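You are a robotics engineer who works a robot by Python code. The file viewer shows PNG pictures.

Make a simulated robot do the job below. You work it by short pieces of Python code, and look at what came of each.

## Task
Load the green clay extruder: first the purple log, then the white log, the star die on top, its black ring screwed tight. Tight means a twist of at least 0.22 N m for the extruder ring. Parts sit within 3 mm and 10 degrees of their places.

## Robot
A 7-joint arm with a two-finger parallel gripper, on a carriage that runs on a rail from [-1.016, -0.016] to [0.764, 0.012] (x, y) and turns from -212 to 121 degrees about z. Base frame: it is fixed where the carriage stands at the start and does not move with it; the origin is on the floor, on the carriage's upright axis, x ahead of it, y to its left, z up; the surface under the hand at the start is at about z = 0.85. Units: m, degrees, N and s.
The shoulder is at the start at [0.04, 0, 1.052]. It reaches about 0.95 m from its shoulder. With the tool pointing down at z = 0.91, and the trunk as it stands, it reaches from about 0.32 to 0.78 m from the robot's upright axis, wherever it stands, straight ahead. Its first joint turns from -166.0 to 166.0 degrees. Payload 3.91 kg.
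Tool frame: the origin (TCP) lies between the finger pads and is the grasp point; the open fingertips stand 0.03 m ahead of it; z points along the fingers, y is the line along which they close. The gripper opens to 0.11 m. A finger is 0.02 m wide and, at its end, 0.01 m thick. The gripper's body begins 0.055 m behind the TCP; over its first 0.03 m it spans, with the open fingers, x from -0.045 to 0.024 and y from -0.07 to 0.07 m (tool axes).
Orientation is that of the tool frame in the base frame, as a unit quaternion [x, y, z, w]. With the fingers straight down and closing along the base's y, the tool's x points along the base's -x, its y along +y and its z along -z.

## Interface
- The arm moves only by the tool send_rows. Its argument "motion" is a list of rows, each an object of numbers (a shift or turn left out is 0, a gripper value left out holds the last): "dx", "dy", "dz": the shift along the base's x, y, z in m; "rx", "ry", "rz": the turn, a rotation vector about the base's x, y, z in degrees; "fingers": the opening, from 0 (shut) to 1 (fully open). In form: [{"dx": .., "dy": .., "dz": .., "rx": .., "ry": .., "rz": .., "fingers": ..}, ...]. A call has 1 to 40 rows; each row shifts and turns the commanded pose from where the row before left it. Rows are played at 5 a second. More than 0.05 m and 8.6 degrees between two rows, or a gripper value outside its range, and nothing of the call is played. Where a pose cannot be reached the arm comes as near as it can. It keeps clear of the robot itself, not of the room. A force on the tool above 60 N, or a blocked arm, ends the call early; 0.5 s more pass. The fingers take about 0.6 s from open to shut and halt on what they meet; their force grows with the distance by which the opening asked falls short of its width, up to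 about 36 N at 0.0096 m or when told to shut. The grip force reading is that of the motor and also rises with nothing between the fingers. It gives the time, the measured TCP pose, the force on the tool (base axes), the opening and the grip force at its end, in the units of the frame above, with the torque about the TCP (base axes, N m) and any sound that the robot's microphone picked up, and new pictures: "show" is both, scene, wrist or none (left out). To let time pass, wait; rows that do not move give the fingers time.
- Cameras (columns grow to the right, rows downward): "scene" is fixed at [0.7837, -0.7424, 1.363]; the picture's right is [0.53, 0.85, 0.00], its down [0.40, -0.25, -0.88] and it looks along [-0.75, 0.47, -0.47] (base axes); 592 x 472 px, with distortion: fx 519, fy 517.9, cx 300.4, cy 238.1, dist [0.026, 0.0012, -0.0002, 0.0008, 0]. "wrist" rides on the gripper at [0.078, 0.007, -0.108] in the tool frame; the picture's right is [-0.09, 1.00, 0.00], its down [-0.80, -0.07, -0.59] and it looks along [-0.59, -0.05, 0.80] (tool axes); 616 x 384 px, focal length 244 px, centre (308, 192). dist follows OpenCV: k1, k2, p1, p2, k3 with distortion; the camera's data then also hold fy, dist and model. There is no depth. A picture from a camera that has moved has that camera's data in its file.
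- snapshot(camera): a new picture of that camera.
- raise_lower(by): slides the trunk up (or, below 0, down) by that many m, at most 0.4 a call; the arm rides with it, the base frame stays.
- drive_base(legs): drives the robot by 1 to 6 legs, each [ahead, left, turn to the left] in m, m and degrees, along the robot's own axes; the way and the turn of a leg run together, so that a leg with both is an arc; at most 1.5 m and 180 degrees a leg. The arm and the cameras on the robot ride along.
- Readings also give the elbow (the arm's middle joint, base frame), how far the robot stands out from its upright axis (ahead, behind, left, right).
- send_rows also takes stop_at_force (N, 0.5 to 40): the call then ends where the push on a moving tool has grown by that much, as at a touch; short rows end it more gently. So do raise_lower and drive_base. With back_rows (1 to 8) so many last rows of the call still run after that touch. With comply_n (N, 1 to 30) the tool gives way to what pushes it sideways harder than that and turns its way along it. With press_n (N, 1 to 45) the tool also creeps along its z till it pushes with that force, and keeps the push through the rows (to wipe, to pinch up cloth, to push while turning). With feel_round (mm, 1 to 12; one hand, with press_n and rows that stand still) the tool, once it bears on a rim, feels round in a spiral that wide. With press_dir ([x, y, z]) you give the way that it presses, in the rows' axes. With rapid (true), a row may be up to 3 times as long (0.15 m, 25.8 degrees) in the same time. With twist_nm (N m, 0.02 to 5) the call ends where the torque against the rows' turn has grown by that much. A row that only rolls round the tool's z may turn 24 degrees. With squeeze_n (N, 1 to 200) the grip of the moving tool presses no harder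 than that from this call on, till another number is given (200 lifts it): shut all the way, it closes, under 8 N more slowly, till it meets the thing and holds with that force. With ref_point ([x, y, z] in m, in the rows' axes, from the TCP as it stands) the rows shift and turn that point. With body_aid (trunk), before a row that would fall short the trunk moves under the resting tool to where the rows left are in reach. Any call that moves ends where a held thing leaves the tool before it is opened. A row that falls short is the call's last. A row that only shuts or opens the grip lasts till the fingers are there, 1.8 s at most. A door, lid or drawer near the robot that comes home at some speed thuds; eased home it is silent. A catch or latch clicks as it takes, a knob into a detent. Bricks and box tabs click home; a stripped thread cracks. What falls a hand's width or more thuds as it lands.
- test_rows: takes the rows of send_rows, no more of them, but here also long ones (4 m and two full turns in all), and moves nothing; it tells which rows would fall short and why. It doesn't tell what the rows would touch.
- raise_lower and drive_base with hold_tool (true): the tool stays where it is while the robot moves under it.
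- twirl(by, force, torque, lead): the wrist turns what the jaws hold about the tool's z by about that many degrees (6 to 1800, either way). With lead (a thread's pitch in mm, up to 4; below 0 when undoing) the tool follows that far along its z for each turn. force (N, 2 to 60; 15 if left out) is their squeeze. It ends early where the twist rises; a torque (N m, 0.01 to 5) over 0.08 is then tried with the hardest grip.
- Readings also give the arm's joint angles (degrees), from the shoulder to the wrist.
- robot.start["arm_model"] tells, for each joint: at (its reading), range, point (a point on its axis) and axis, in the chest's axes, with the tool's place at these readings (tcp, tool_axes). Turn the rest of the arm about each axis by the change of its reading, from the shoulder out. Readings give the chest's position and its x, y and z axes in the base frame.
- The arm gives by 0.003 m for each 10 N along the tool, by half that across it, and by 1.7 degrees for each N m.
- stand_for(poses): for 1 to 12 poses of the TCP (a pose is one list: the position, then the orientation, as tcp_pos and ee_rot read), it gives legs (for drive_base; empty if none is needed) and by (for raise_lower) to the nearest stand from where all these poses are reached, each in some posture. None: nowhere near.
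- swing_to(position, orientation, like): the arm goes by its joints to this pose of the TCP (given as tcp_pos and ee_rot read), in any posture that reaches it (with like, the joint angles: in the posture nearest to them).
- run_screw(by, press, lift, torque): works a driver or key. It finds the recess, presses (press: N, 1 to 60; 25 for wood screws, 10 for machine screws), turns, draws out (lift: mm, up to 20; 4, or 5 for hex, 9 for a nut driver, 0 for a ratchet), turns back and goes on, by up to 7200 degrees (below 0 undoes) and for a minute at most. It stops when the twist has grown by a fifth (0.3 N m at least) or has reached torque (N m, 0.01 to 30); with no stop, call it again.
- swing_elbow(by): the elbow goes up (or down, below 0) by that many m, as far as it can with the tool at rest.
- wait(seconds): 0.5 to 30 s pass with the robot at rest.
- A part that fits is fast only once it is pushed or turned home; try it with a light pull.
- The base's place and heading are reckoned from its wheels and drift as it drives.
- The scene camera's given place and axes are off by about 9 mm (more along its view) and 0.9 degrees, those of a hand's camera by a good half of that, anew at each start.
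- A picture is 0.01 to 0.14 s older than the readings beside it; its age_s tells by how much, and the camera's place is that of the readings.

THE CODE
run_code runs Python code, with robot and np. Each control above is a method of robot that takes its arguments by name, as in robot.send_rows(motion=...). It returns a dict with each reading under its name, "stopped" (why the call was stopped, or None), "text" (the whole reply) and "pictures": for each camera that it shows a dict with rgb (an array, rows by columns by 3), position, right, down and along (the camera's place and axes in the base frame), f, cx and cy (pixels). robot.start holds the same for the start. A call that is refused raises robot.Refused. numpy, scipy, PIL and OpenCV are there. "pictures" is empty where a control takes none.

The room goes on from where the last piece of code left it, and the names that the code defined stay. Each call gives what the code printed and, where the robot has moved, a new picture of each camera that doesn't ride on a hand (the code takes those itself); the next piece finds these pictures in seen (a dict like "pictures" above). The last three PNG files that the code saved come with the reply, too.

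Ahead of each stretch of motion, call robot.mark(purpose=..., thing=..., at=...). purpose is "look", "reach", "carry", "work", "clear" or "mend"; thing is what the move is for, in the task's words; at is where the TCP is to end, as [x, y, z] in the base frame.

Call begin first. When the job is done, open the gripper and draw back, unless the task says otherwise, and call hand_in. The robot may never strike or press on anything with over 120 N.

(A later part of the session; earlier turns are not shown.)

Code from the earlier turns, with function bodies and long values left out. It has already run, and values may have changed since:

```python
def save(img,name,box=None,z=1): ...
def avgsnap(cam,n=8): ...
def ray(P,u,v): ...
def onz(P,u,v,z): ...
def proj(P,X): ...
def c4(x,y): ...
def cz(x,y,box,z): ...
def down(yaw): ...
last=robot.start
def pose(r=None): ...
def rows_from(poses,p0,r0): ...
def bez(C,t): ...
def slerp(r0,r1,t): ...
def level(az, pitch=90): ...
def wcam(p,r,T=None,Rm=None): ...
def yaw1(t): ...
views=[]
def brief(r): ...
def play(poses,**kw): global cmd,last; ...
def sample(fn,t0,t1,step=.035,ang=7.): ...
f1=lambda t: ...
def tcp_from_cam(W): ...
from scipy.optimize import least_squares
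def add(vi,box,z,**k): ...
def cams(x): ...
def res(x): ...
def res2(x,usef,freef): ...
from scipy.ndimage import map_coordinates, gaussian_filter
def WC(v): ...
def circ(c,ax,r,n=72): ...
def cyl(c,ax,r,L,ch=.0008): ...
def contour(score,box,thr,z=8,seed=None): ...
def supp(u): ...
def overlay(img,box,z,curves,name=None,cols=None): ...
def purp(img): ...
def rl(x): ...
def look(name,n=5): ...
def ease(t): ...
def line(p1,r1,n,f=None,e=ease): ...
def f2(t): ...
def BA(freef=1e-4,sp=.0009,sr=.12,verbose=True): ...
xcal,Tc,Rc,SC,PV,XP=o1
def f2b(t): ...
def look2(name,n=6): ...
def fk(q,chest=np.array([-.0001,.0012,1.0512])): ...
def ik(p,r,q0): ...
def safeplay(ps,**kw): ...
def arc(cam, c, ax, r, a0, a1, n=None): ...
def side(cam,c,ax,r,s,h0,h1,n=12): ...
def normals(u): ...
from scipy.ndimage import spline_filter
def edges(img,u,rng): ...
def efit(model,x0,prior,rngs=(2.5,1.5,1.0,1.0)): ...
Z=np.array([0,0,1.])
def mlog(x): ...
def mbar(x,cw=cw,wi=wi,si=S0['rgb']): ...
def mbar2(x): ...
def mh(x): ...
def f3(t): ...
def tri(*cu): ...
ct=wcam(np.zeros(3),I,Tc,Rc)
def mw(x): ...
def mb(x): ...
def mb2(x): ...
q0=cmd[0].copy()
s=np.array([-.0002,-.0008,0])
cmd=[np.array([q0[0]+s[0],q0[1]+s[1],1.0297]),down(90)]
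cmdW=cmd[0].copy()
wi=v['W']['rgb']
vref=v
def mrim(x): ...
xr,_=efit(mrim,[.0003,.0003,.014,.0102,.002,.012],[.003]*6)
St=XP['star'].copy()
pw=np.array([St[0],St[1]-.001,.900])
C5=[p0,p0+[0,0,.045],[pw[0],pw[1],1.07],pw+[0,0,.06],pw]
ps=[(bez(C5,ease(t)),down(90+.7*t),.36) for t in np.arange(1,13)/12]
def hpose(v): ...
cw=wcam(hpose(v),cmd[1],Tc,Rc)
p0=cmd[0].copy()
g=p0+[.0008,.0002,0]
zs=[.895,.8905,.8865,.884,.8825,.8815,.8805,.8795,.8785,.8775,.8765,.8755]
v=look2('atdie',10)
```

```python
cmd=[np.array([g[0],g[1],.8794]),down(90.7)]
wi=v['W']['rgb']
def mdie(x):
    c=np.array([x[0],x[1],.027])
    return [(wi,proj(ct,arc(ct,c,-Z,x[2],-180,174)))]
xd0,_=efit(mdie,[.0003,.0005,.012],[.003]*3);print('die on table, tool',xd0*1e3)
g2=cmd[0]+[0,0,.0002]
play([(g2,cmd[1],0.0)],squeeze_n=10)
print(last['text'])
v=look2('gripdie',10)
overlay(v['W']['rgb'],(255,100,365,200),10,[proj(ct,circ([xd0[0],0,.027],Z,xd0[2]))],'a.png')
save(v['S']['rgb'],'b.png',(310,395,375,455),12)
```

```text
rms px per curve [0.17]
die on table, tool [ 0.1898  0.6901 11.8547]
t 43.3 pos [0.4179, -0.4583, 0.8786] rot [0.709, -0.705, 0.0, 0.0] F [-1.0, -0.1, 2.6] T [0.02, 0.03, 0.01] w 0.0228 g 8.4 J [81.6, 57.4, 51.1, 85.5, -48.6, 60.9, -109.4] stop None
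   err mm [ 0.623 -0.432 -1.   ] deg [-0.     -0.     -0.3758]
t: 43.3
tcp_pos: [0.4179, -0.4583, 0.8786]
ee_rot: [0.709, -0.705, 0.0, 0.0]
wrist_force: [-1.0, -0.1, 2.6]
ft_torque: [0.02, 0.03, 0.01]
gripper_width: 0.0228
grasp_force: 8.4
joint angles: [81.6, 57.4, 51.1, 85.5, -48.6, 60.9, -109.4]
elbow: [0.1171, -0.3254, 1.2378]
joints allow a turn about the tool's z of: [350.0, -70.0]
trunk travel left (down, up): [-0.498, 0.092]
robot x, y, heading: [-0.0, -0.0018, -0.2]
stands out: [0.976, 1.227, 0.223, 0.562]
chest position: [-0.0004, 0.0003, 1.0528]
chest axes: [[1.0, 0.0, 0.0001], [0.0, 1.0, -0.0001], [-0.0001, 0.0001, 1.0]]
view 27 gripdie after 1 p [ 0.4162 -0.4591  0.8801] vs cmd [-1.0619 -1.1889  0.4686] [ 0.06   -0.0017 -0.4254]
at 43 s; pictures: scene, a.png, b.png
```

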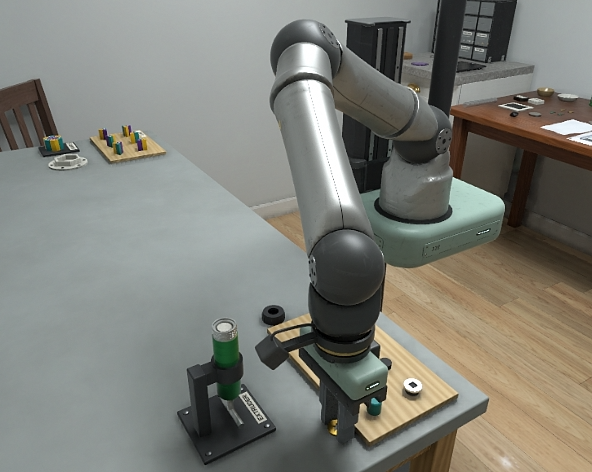

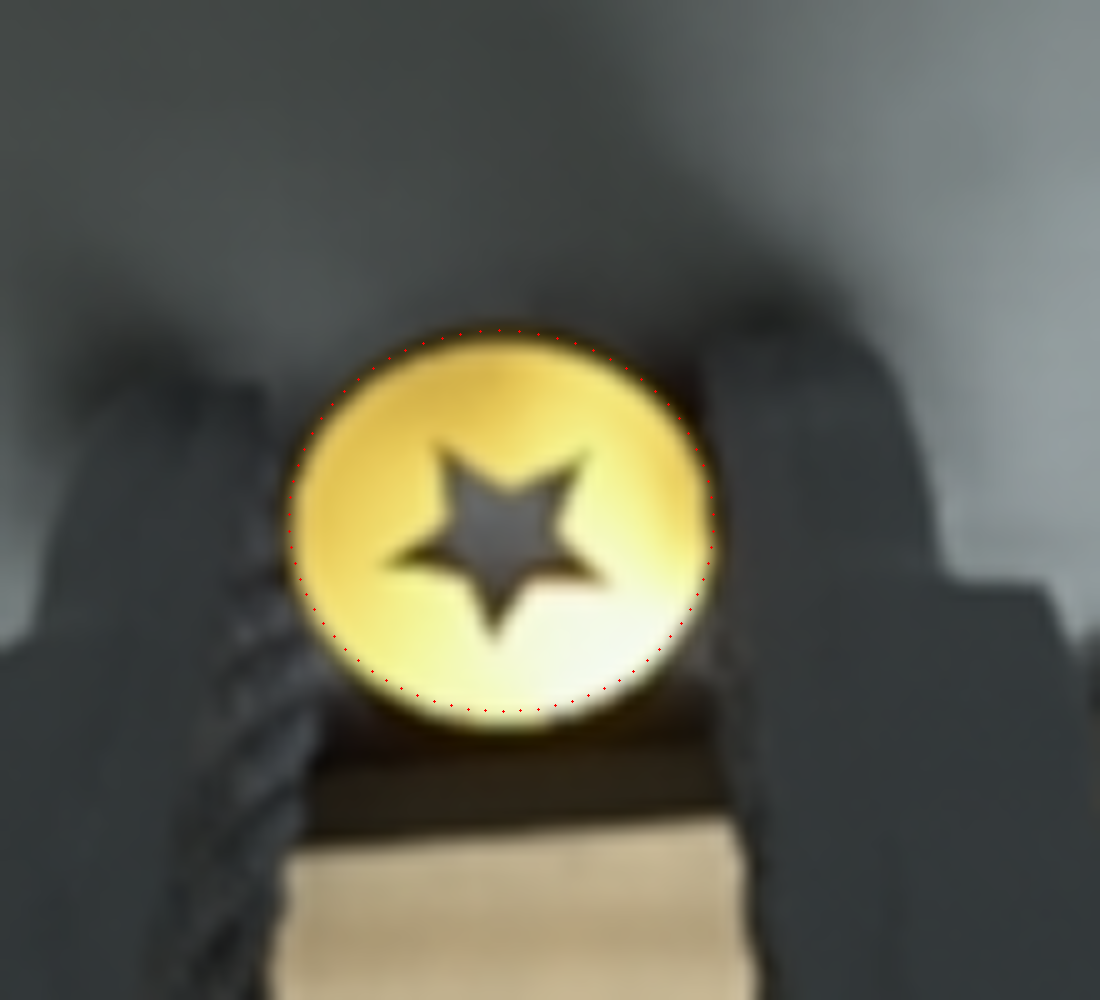

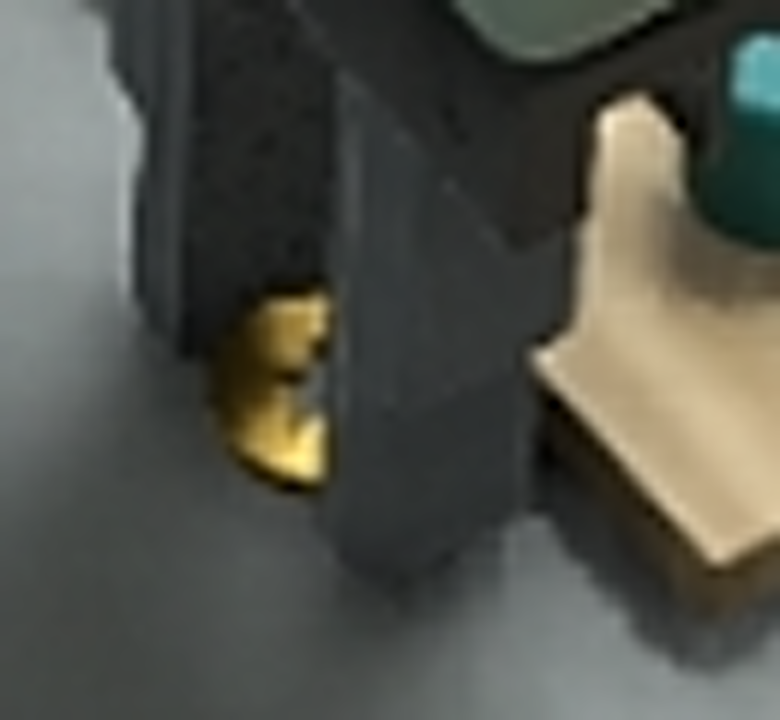

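```python
wi=v['W']['rgb'];xd1,_=efit(mdie,[-.0005,.0,.012],[.003]*3);print('die held, tool',xd1*1e3)
tgt=cmdW+down(90).apply([xr[0]-xd1[0],xr[1]-xd1[1],0]);print(tgt)
p0=cmd[0];pw=tgt+[0,0,.008]
C6=[p0,p0+[0,0,.07],[p0[0],p0[1],1.08],pw+[0,0,.05],pw]
ps=[(bez(C6,ease(t)),down(90.7-.7*t),None) for t in np.arange(1,17)/16]
robot.mark(purpose='carry',thing='star die',at=tgt.tolist())
safeplay(ps[:3])
assert last['gripper_width']>.021 and not last['stopped']
v=look2('dielift');wi=v['W']['rgb'];xd2,_=efit(mdie,xd1,[.003]*3);print('die lifted, tool',xd2*1e3)
save(wi,'c.png',(255,100,365,200),6)
assert np.abs(xd2-xd1).max()<.001
safeplay(ps[3:]+[ps[-1]])
v=look2('dieover',10)
save(v['W']['rgb'],'a.png',(255,95,365,195),10)
save(v['S']['rgb'],'b.png',(195,285,260,350),14)
```

```text
rms px per curve [0.18]
die held, tool [-0.5524 -0.0302 11.8803]
[ 0.3374 -0.565   1.0297]
t 44.3 pos [0.4179, -0.4558, 0.9092] rot [0.71, -0.704, 0.0, 0.0] F [0.7, 0.1, -0.6] T [0.0, 0.04, -0.01] w 0.0228 g 7.9 J [82.2, 54.8, 52.4, 85.5, -46.6, 63.1, -110.2] stop None
   err mm [0.8567 2.3816 1.2314] deg [-0.     -0.     -0.0825]
view 28 dielift after 1 p [ 0.417  -0.4568  0.9089] vs cmd [-0.0083  1.3988  0.9692] [-0.1173 -0.0895 -0.186 ]
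  rms px per curve [0.19]
die lifted, tool [-0.4652 -0.0221 11.7006]
t 47.3 pos [0.3365, -0.567, 1.0396] rot [-0.707, 0.707, 0.0, -0.001] F [0.2, 0.7, -0.9] T [0.02, -0.01, -0.03] w 0.0228 g 8.0 J [88.7, 52.5, 55.1, 64.4, -41.1, 81.6, -130.2] stop None
   err mm [-0.9132 -1.9726  1.9   ] deg [-0.081  0.081  0.   ]
view 29 dieover after 1 p [ 0.3369 -0.5663  1.0391] vs cmd [-0.4782 -1.2379  1.3636] [ 0.1286 -0.0212 -0.0829]
at 47 s; pictures: scene, c.png, a.png, b.png
```

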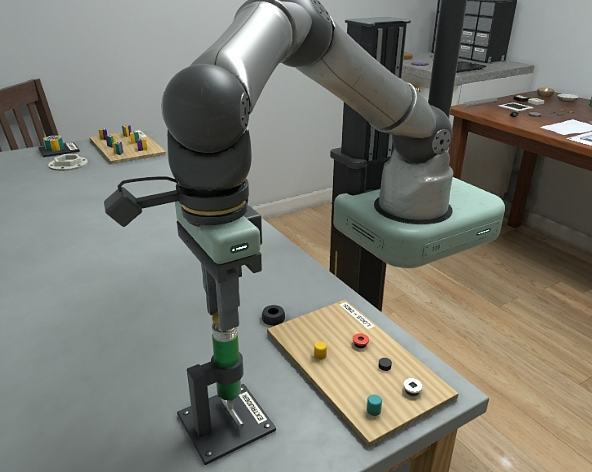

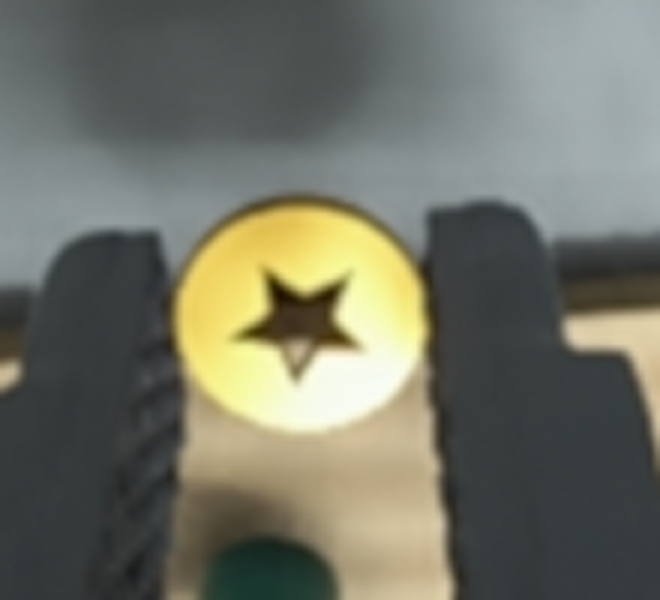

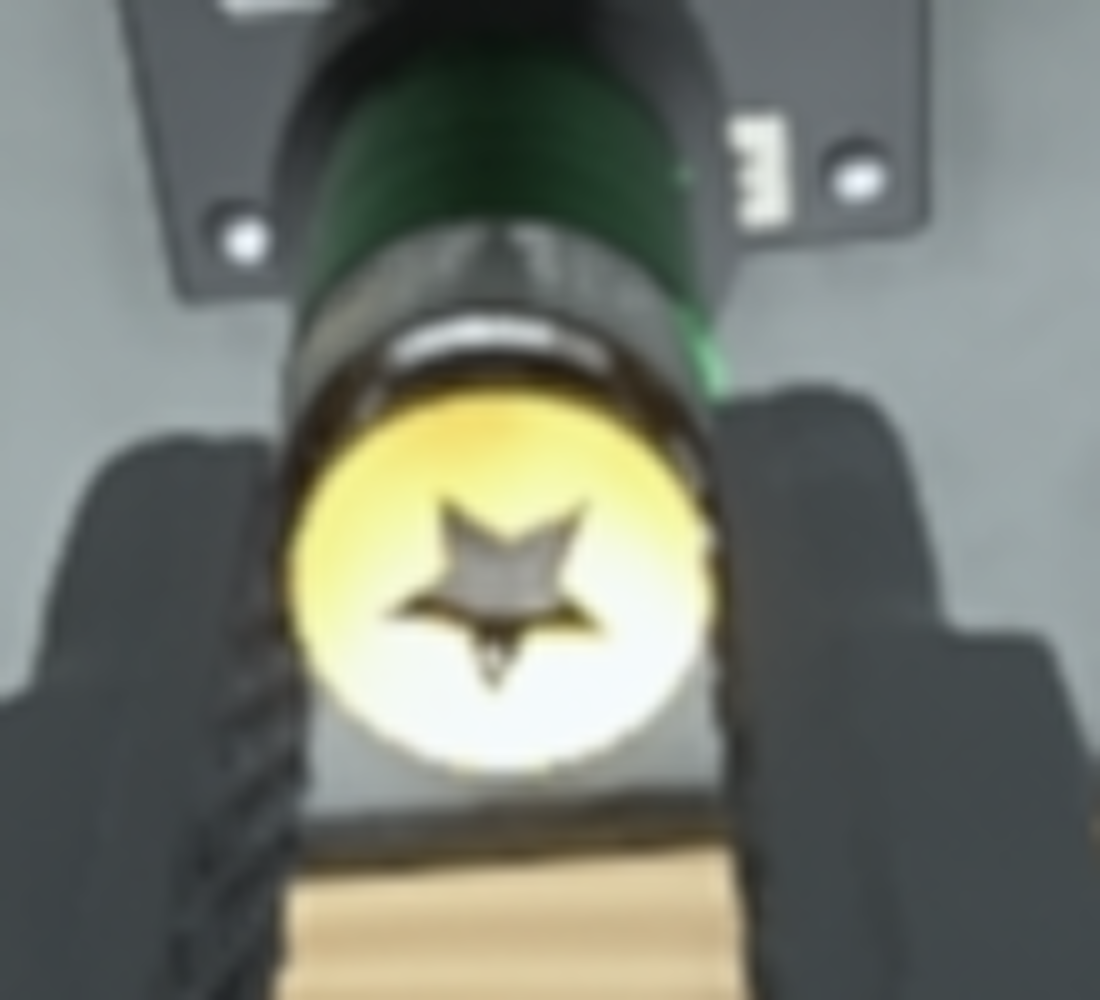

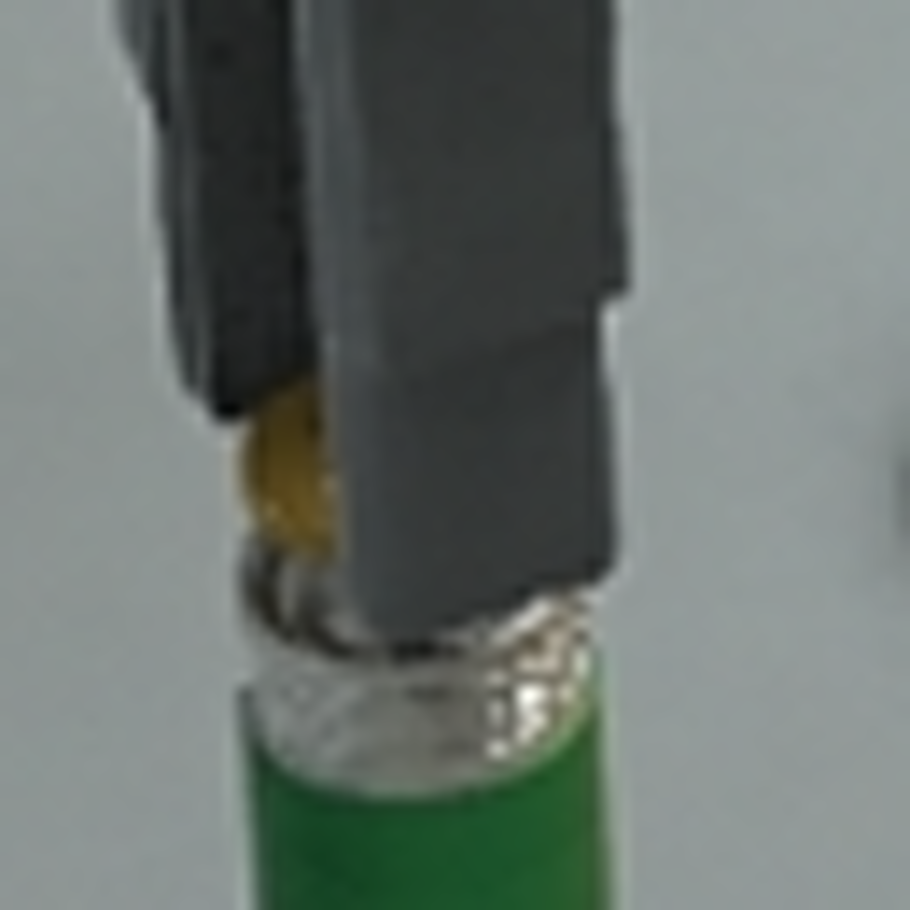

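```python
def track(imA,imB,box,d0):
    A=gaussian_filter(imA.astype(float).mean(-1),.7);Bq=gaussian_filter(imB.astype(float).mean(-1),.7)
    yy,xx=np.mgrid[box[1]:box[3],box[0]:box[2]];a=A[yy,xx].ravel();a=(a-a.mean())/a.std()
    sp=spline_filter(Bq)
    def f(d):
        b=map_coordinates(sp,[yy.ravel()+d[1],xx.ravel()+d[0]],order=3,prefilter=False);return (b-b.mean())/b.std()-a
    so=least_squares(f,d0,diff_step=None);return so.x,np.std(so.fun)
def neck(img,h,x0):
    m=lambda x:[(img,proj(ct,arc(ct,np.array([x[0],x[1],.029+xr[5]+h]),-Z,xr[2],-60,60,40)))]
    return efit(m,x0,[.003,.003])[0]
n_ref=neck(vref['W']['rgb'],0,xr[:2]);print('ref',n_ref*1e3,neck(views[23]['W']['rgb'],0,xr[:2])*1e3)
R90=down(90)
def relpose(v,h0):
    pr=cmdW
    body=pr+R90.apply([0,-.065,-.085]);ub=proj(SC,body)[0]
    D0=hpose(v)-pr;D0[2]=h0
    db,e=track(vref['S']['rgb'],v['S']['rgb'],(225,250,270,292),proj(SC,body+D0)[0]-ub)
    h=h0
    for it in range(2):
        n=neck(v['W']['rgb'],h,n_ref-R90.inv().apply(D0)[:2]);k=(Tc[:2]-n)/(.029+xr[5]+h-Tc[2])
        Df=lambda hh:R90.apply(np.r_[n_ref-(n-k*(hh-h)),-hh])
        so=least_squares(lambda q:proj(SC,body+Df(q[0]))[0]-ub-db,[h],x_scale=.001);D0=Df(so.x[0]);h=so.x[0]
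    rim=xr[:2]-R90.inv().apply(D0)[:2]
    print('  body track',db,e,'resid px',so.fun,'hand shift from ref',D0*1e3,'rim in tool',rim*1e3)
    return D0,rim
D,rim=relpose(v,.0095)
wi=v['W']['rgb'];xd3,_=efit(mdie,xd1,[.003]*3);print('die',xd3*1e3)
corr=R90.apply(np.r_[rim-xd3[:2],0]);print('corr',corr*1e3)
```

```text
rms px per curve [0.17]
  rms px per curve [0.17]
ref [1.7873 0.7941] [1.7016 0.7496]
  rms px per curve [0.17]
  rms px per curve [0.17]
  body track [-3.6638 -7.7871] 0.28582342802498745 resid px [-0.0439  0.0265] hand shift from ref [-1.2339 -2.7896  8.4239] rim in tool [-1.0128 -0.4205]
  rms px per curve [0.19]
die [-0.4686 -0.0525 11.8111]
corr [0.368  0.5442 0.    ]
at 47 s; pictures: none, as the robot has not moved
```

```python
p0=cmd[0].copy();g=p0+corr+[0,0,-(D[2]-.001)]
safeplay([(p0+corr+[0,0,-.0035],R90,None),(g+[0,0,.001],R90,None),(g,R90,None)])
v=look2('dienear',10)
D,rim=relpose(v,.001)
wi=v['W']['rgb'];xd3,_=efit(mdie,xd1,[.003]*3);print('die',xd3*1e3)
corr=R90.apply(np.r_[rim-xd3[:2],0]);print('corr',corr*1e3)
overlay(wi,(255,95,365,195),10,[proj(ct,circ(np.r_[rim,.029+D[2]],Z,xr[2]))],'a.png')
save(v['S']['rgb'],'b.png',(195,285,260,350),14)
```

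```text
t 48.0 pos [0.3396, -0.5643, 1.0309] rot [-0.707, 0.707, -0.001, 0.0] F [-0.4, 0.0, -0.5] T [0.03, -0.02, 0.01] w 0.0228 g 7.9 J [89.2, 53.2, 56.2, 65.4, -42.2, 81.0, -129.2] stop None
   err mm [1.8189 0.1832 0.6239] deg [-0.081 -0.081  0.   ]
view 30 dienear after 1 p [ 0.339  -0.5645  1.0295] vs cmd [ 1.1868 -0.0035 -0.7912] [ 0.0671 -0.0613 -0.125 ]
  rms px per curve [0.22]
  rms px per curve [0.22]
  body track [-1.1806 -0.3569] 0.2838409500165235 resid px [ 0.3201 -0.1983] hand shift from ref [ 0.2023 -0.9331  0.9816] rim in tool [0.8437 1.0157]
  rms px per curve [0.22]
die [-0.4222  0.0319 11.8452]
corr [-0.9838 -1.266   0.    ]
at 48 s; pictures: scene, a.png, b.png
```

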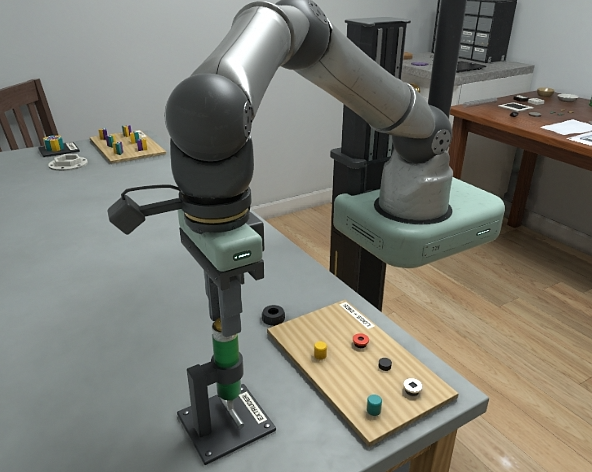

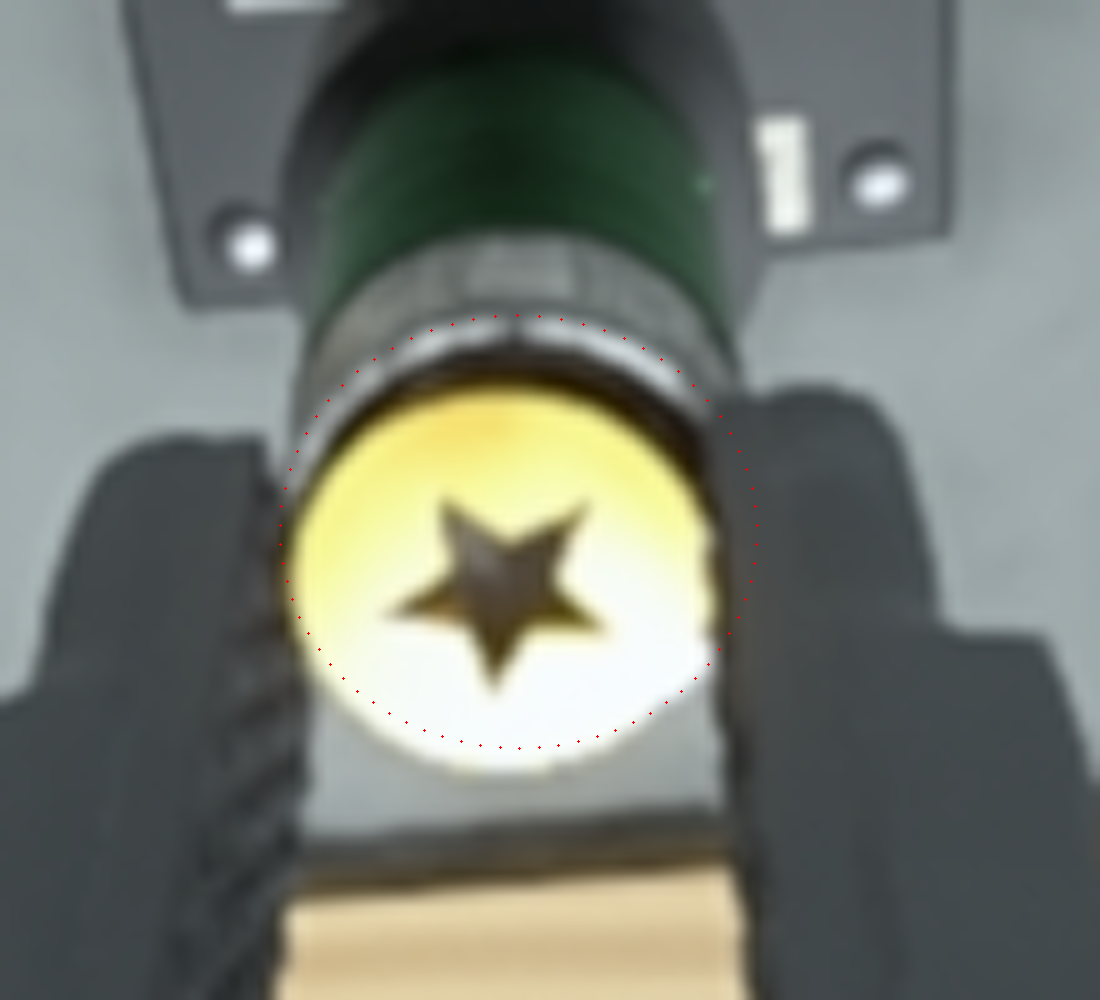

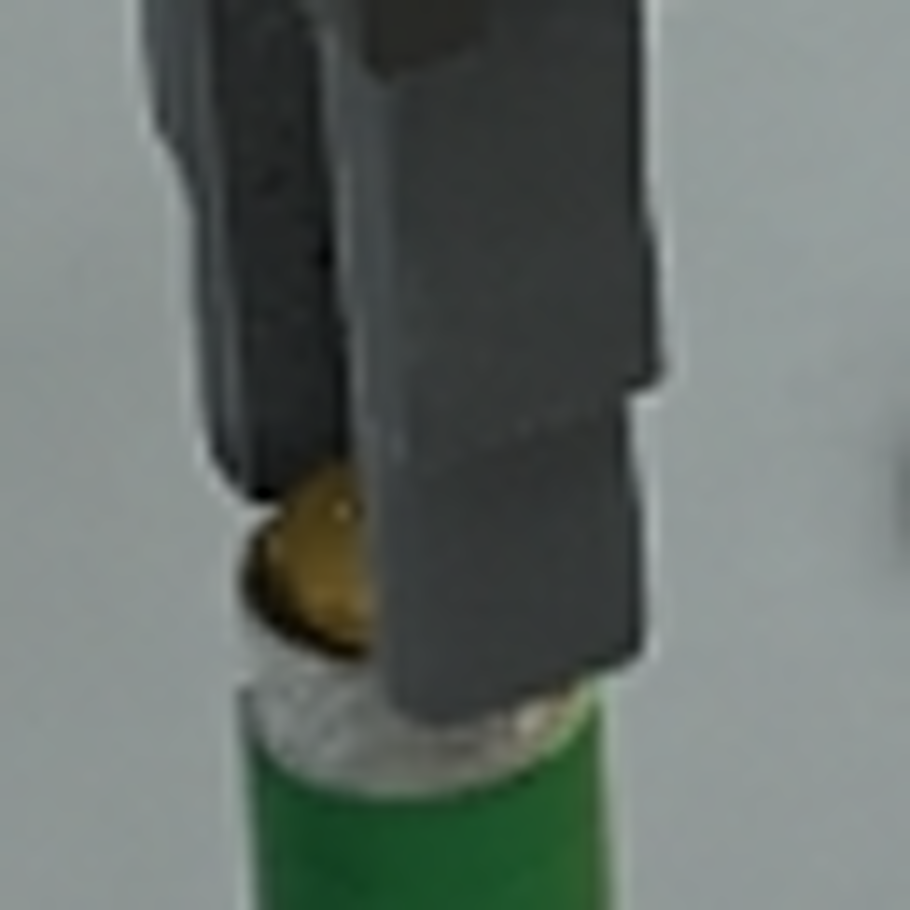

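```python
def diecheck(name,h0):
    global v,D,rim,wi,corr,xd3
    v=look2(name,10)
    D,rim=relpose(v,h0)
    wi=v['W']['rgb'];xd3,_=efit(mdie,xd1,[.003]*3);print('die',xd3*1e3)
    corr=R90.apply(np.r_[rim-xd3[:2],0]);print('corr',corr*1e3)
    overlay(wi,(275,115,340,180),16,[proj(ct,circ(np.r_[rim,.029+D[2]],Z,xr[2]))],'a.png')
    save(v['S']['rgb'],'b.png',(205,305,250,350),18)
g=cmd[0]+corr*.9+[0,0,-.0004]
safeplay([(g,R90,None),(g,R90,None),(g,R90,None)])
print(last.get('mean force'))
diecheck('dienear2',.0006)
```

```text
t 48.7 pos [0.3393, -0.5651, 1.0322] rot [-0.707, 0.707, -0.001, 0.0] F [-0.3, 0.5, 0.0] T [0.01, -0.03, 0.0] w 0.0232 g 8.0 J [89.1, 53.3, 56.1, 65.1, -42.3, 81.1, -129.4] stop None
   err mm [2.4043 0.5226 2.3239] deg [-0.081 -0.081  0.   ]
[0.16, -0.31, -0.06]
view 31 dienear2 after 1 p [ 0.3372 -0.566   1.0299] vs cmd [ 0.3224 -0.3803  0.023 ] [ 0.008  -0.0094 -0.1611]
  rms px per curve [0.15]
  rms px per curve [0.15]
  body track [-2.664  -0.6904] 0.26863374738952384 resid px [ 0.1546 -0.0982] hand shift from ref [-0.5292 -2.2298  1.2418] rim in tool [-0.453   0.2842]
  rms px per curve [0.19]
die [-0.4544  0.0117 11.8344]
corr [-0.2725 -0.0015  0.    ]
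at 49 s; pictures: scene, a.png, b.png
```

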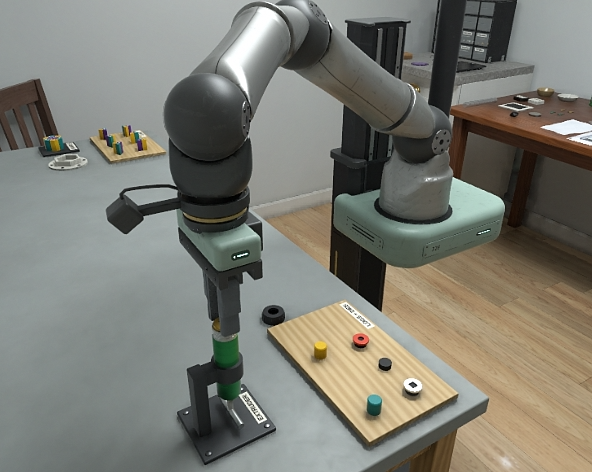

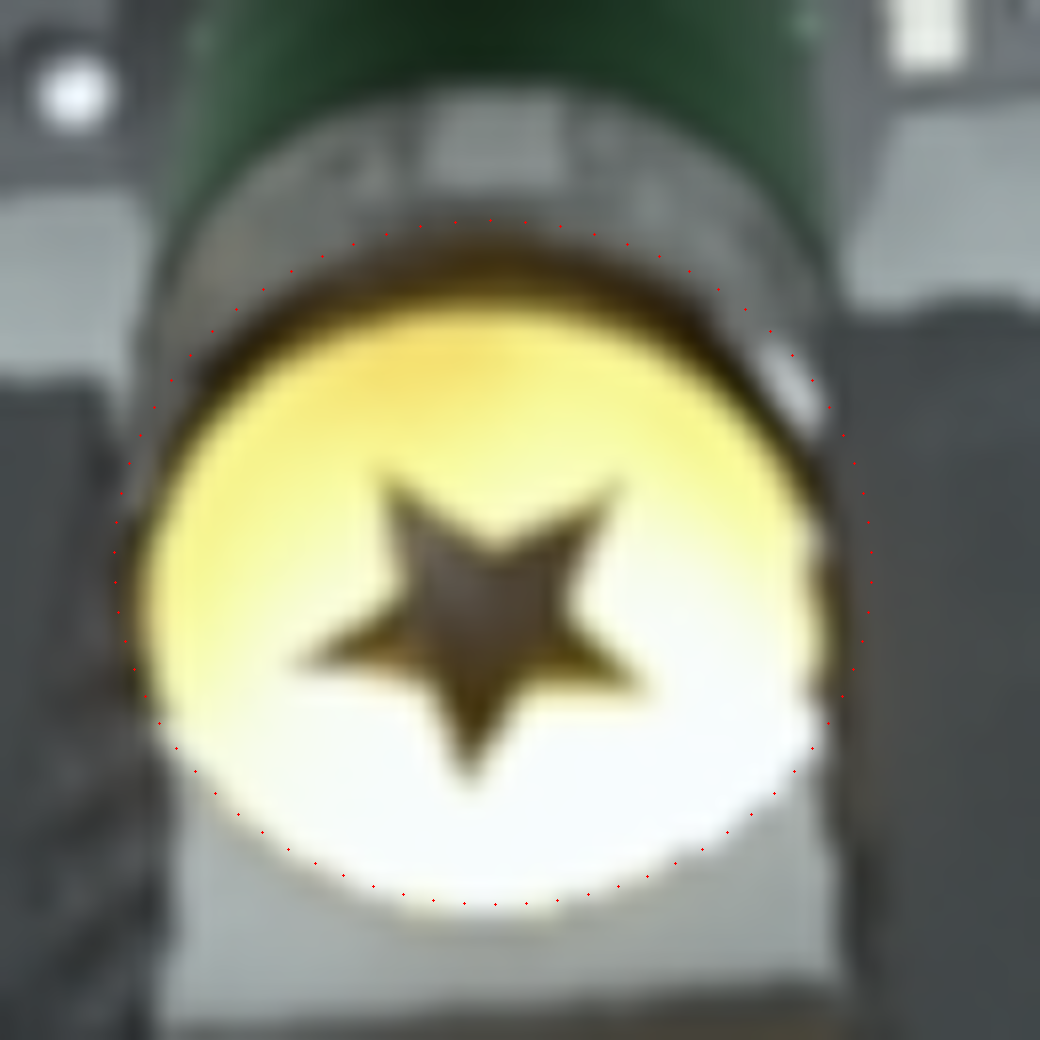

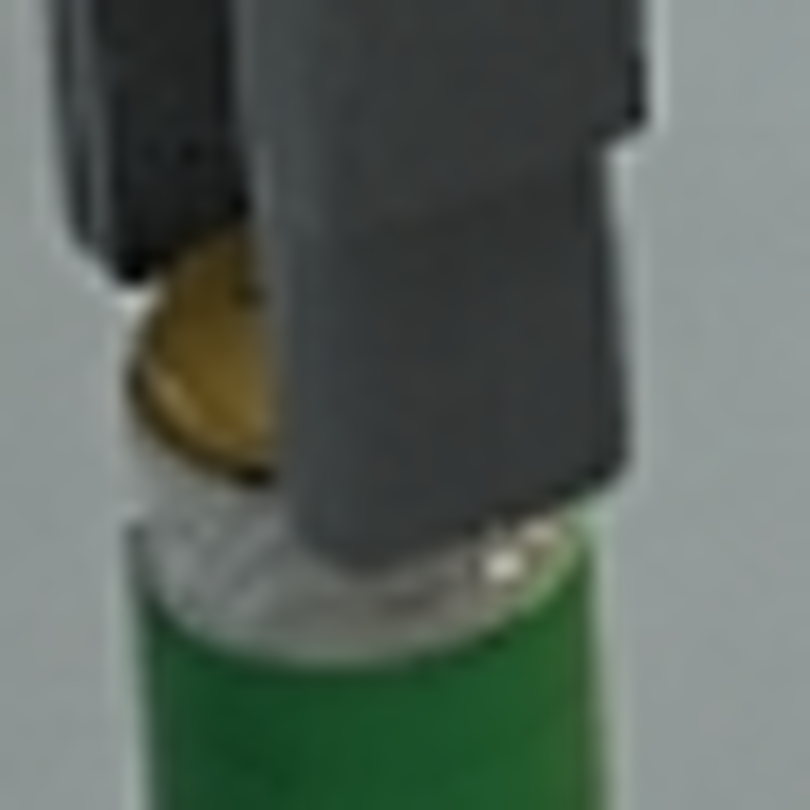

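```python
p0=cmd[0].copy();s=np.array([-.0004,-.0001,0])
safeplay([(p0+s*.5+[0,0,-.0005],R90,None),(p0+s+[0,0,-.0010],R90,None),(p0+s+[0,0,-.0010],R90,None),(p0+s+[0,0,-.0010],R90,None)])
print(last.get('mean force'))
diecheck('dietouch',.0002)
```

```text
t 49.6 pos [0.338, -0.5645, 1.0304] rot [-0.707, 0.707, -0.001, 0.0] F [1.9, -0.3, 2.8] T [-0.01, -0.01, -0.02] w 0.0232 g 8.4 J [89.3, 53.2, 56.1, 65.5, -42.2, 80.9, -129.3] stop None
   err mm [1.5043 1.2226 1.5239] deg [-0.081 -0.081  0.   ]
[0.08, -0.51, 2.49]
view 32 dietouch after 1 p [ 0.3368 -0.565   1.0295] vs cmd [0.344  0.7181 0.5884] [ 0.051  -0.0751 -0.011 ]
  rms px per curve [0.12]
  rms px per curve [0.12]
  body track [-2.1823 -0.3472] 0.27324251656817417 resid px [ 0.1262 -0.0799] hand shift from ref [-1.0089 -1.571   0.4062] rim in tool [ 0.2058 -0.1955]
  rms px per curve [0.22]
die [-0.4518 -0.0338 11.8715]
corr [ 0.1617 -0.6577  0.    ]
at 50 s; pictures: scene, a.png, b.png
```

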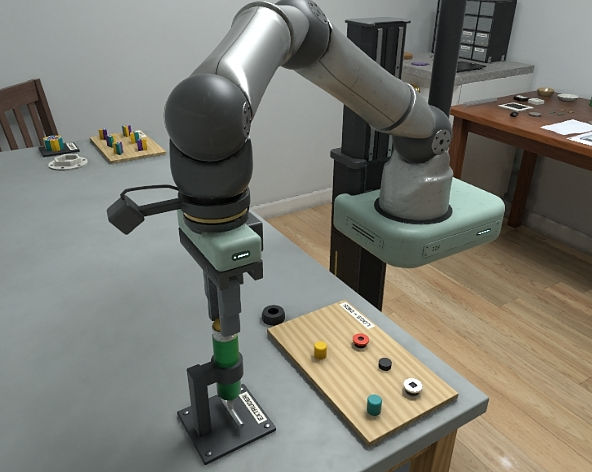

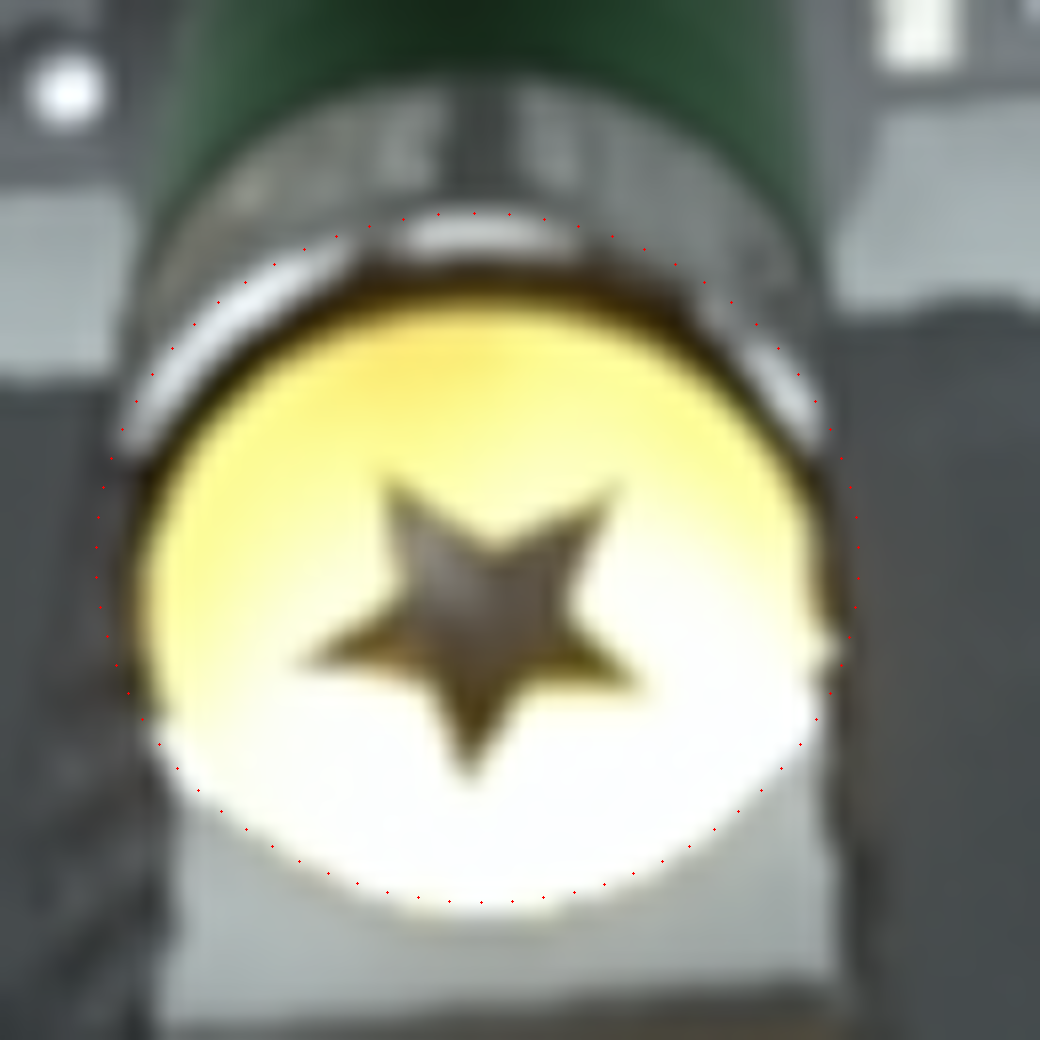

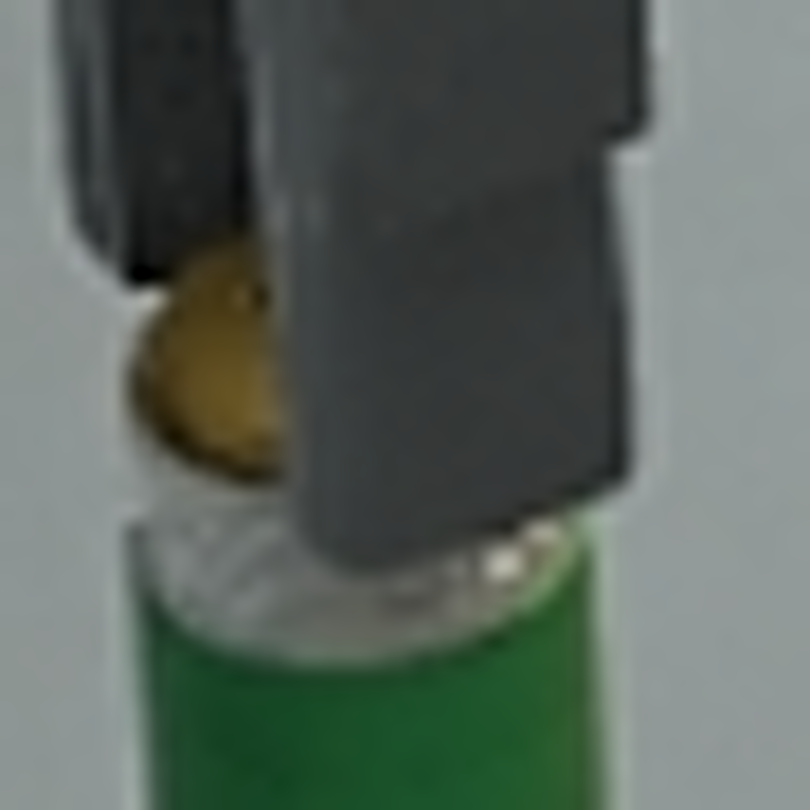

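```python
g=cmd[0]+[.00015,-.0007,.0003]
safeplay([(g,R90,None),(g,R90,None),(g,R90,None)])
print(last.get('mean force'))
diecheck('dietouch2',.0004)
```

```text
t 50.3 pos [0.3376, -0.565, 1.0304] rot [-0.707, 0.707, -0.001, 0.0] F [0.9, -0.1, 3.3] T [0.0, 0.0, -0.03] w 0.0232 g 8.0 J [89.3, 53.3, 56.1, 65.3, -42.2, 81.0, -129.4] stop None
   err mm [0.9543 1.4226 1.2239] deg [-0.081 -0.081  0.   ]
[0.09, 0.65, 2.82]
view 33 dietouch2 after 1 p [ 0.3366 -0.5649  1.0296] vs cmd [-0.031   1.5272  0.4648] [ 0.1118 -0.0223 -0.0664]
  rms px per curve [0.15]
  rms px per curve [0.14]
  body track [-2.9094 -0.3361] 0.26525129844585105 resid px [ 0.2349 -0.1501] hand shift from ref [-1.4511 -1.9823  0.3633] rim in tool [-0.2054 -0.6378]
  rms px per curve [0.28]
die [-0.4992 -0.0495 11.8956]
corr [ 0.5883 -0.2938  0.    ]
at 50 s; pictures: scene, a.png, b.png
```

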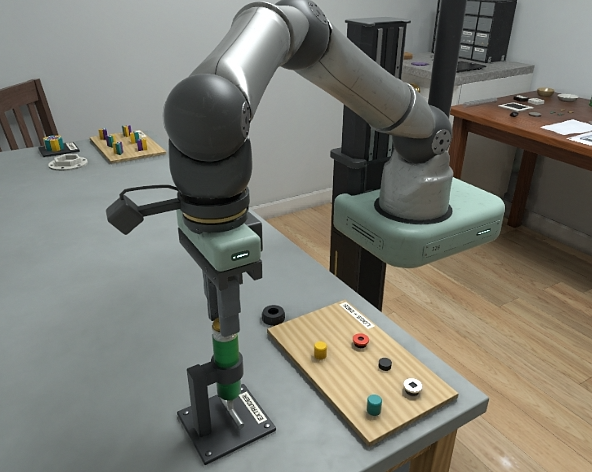

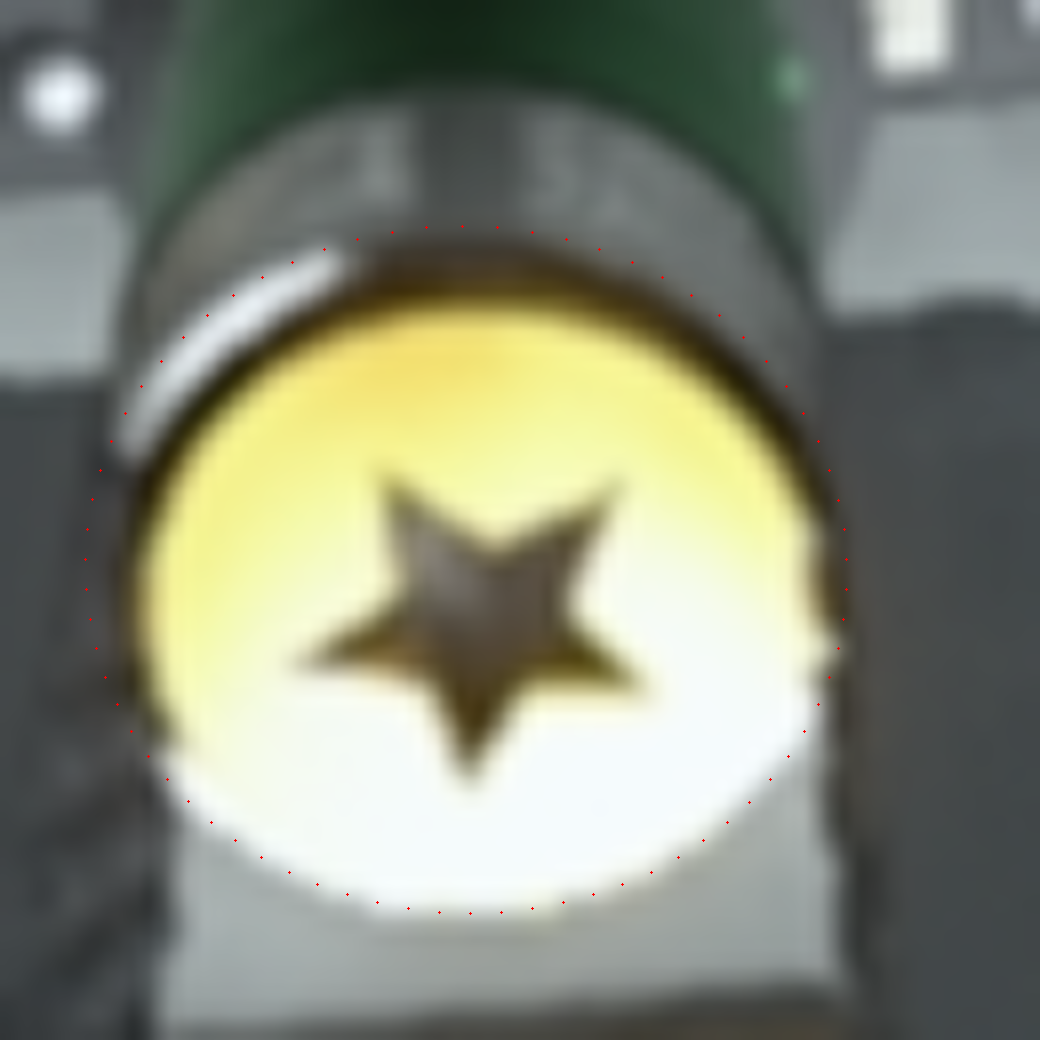

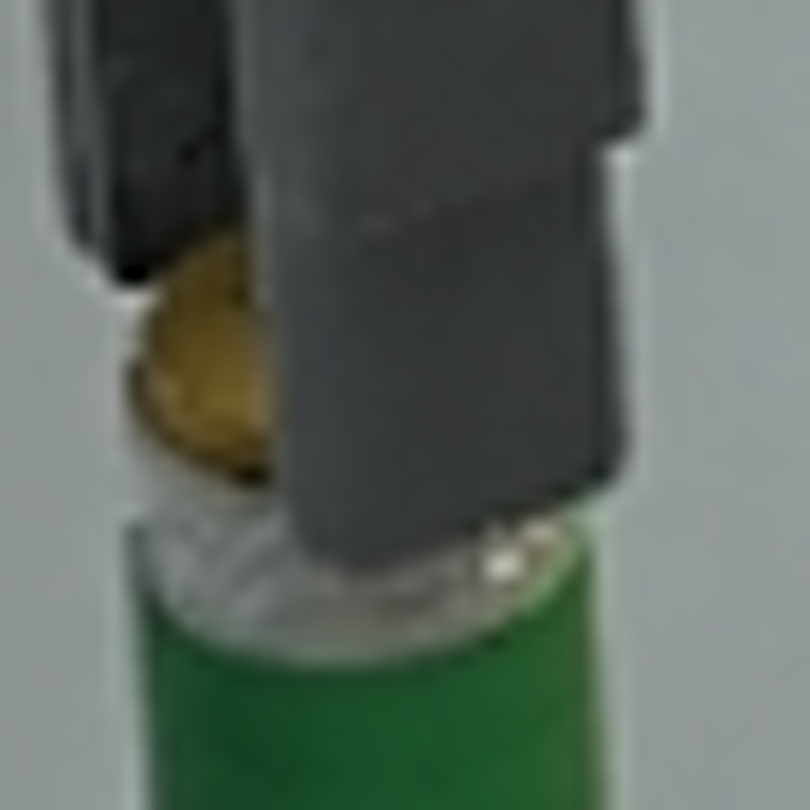

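```python
g=cmd[0]+[.0006,0,.0003]
safeplay([(g,R90,None),(g,R90,None),(g,R90,None)])
print(last.get('mean force'))
diecheck('dietouch3',.0004)
```

```text
t 51.0 pos [0.3387, -0.5657, 1.0305] rot [-0.707, 0.707, 0.0, -0.001] F [0.0, 1.0, 2.8] T [0.0, 0.07, -0.01] w 0.0232 g 8.3 J [89.1, 53.3, 56.0, 65.1, -42.3, 81.1, -129.4] stop None
   err mm [1.4543 0.7226 1.0239] deg [-0.081  0.081  0.   ]
[-0.77, 0.44, 2.61]
view 34 dietouch3 after 1 p [ 0.337  -0.5652  1.0296] vs cmd [-0.2864  1.2202  0.1565] [ 0.1103  0.0345 -0.1051]
  rms px per curve [0.15]
  rms px per curve [0.15]
  body track [-3.0375 -0.0037] 0.2735482934735978 resid px [ 0.1813 -0.1166] hand shift from ref [-1.1851 -2.3025  0.2083] rim in tool [-0.5257 -0.3717]
  rms px per curve [0.27]
die [-0.7457 -0.0192 12.0299]
corr [ 0.3526 -0.22    0.    ]
at 51 s; pictures: scene, a.png, b.png
```

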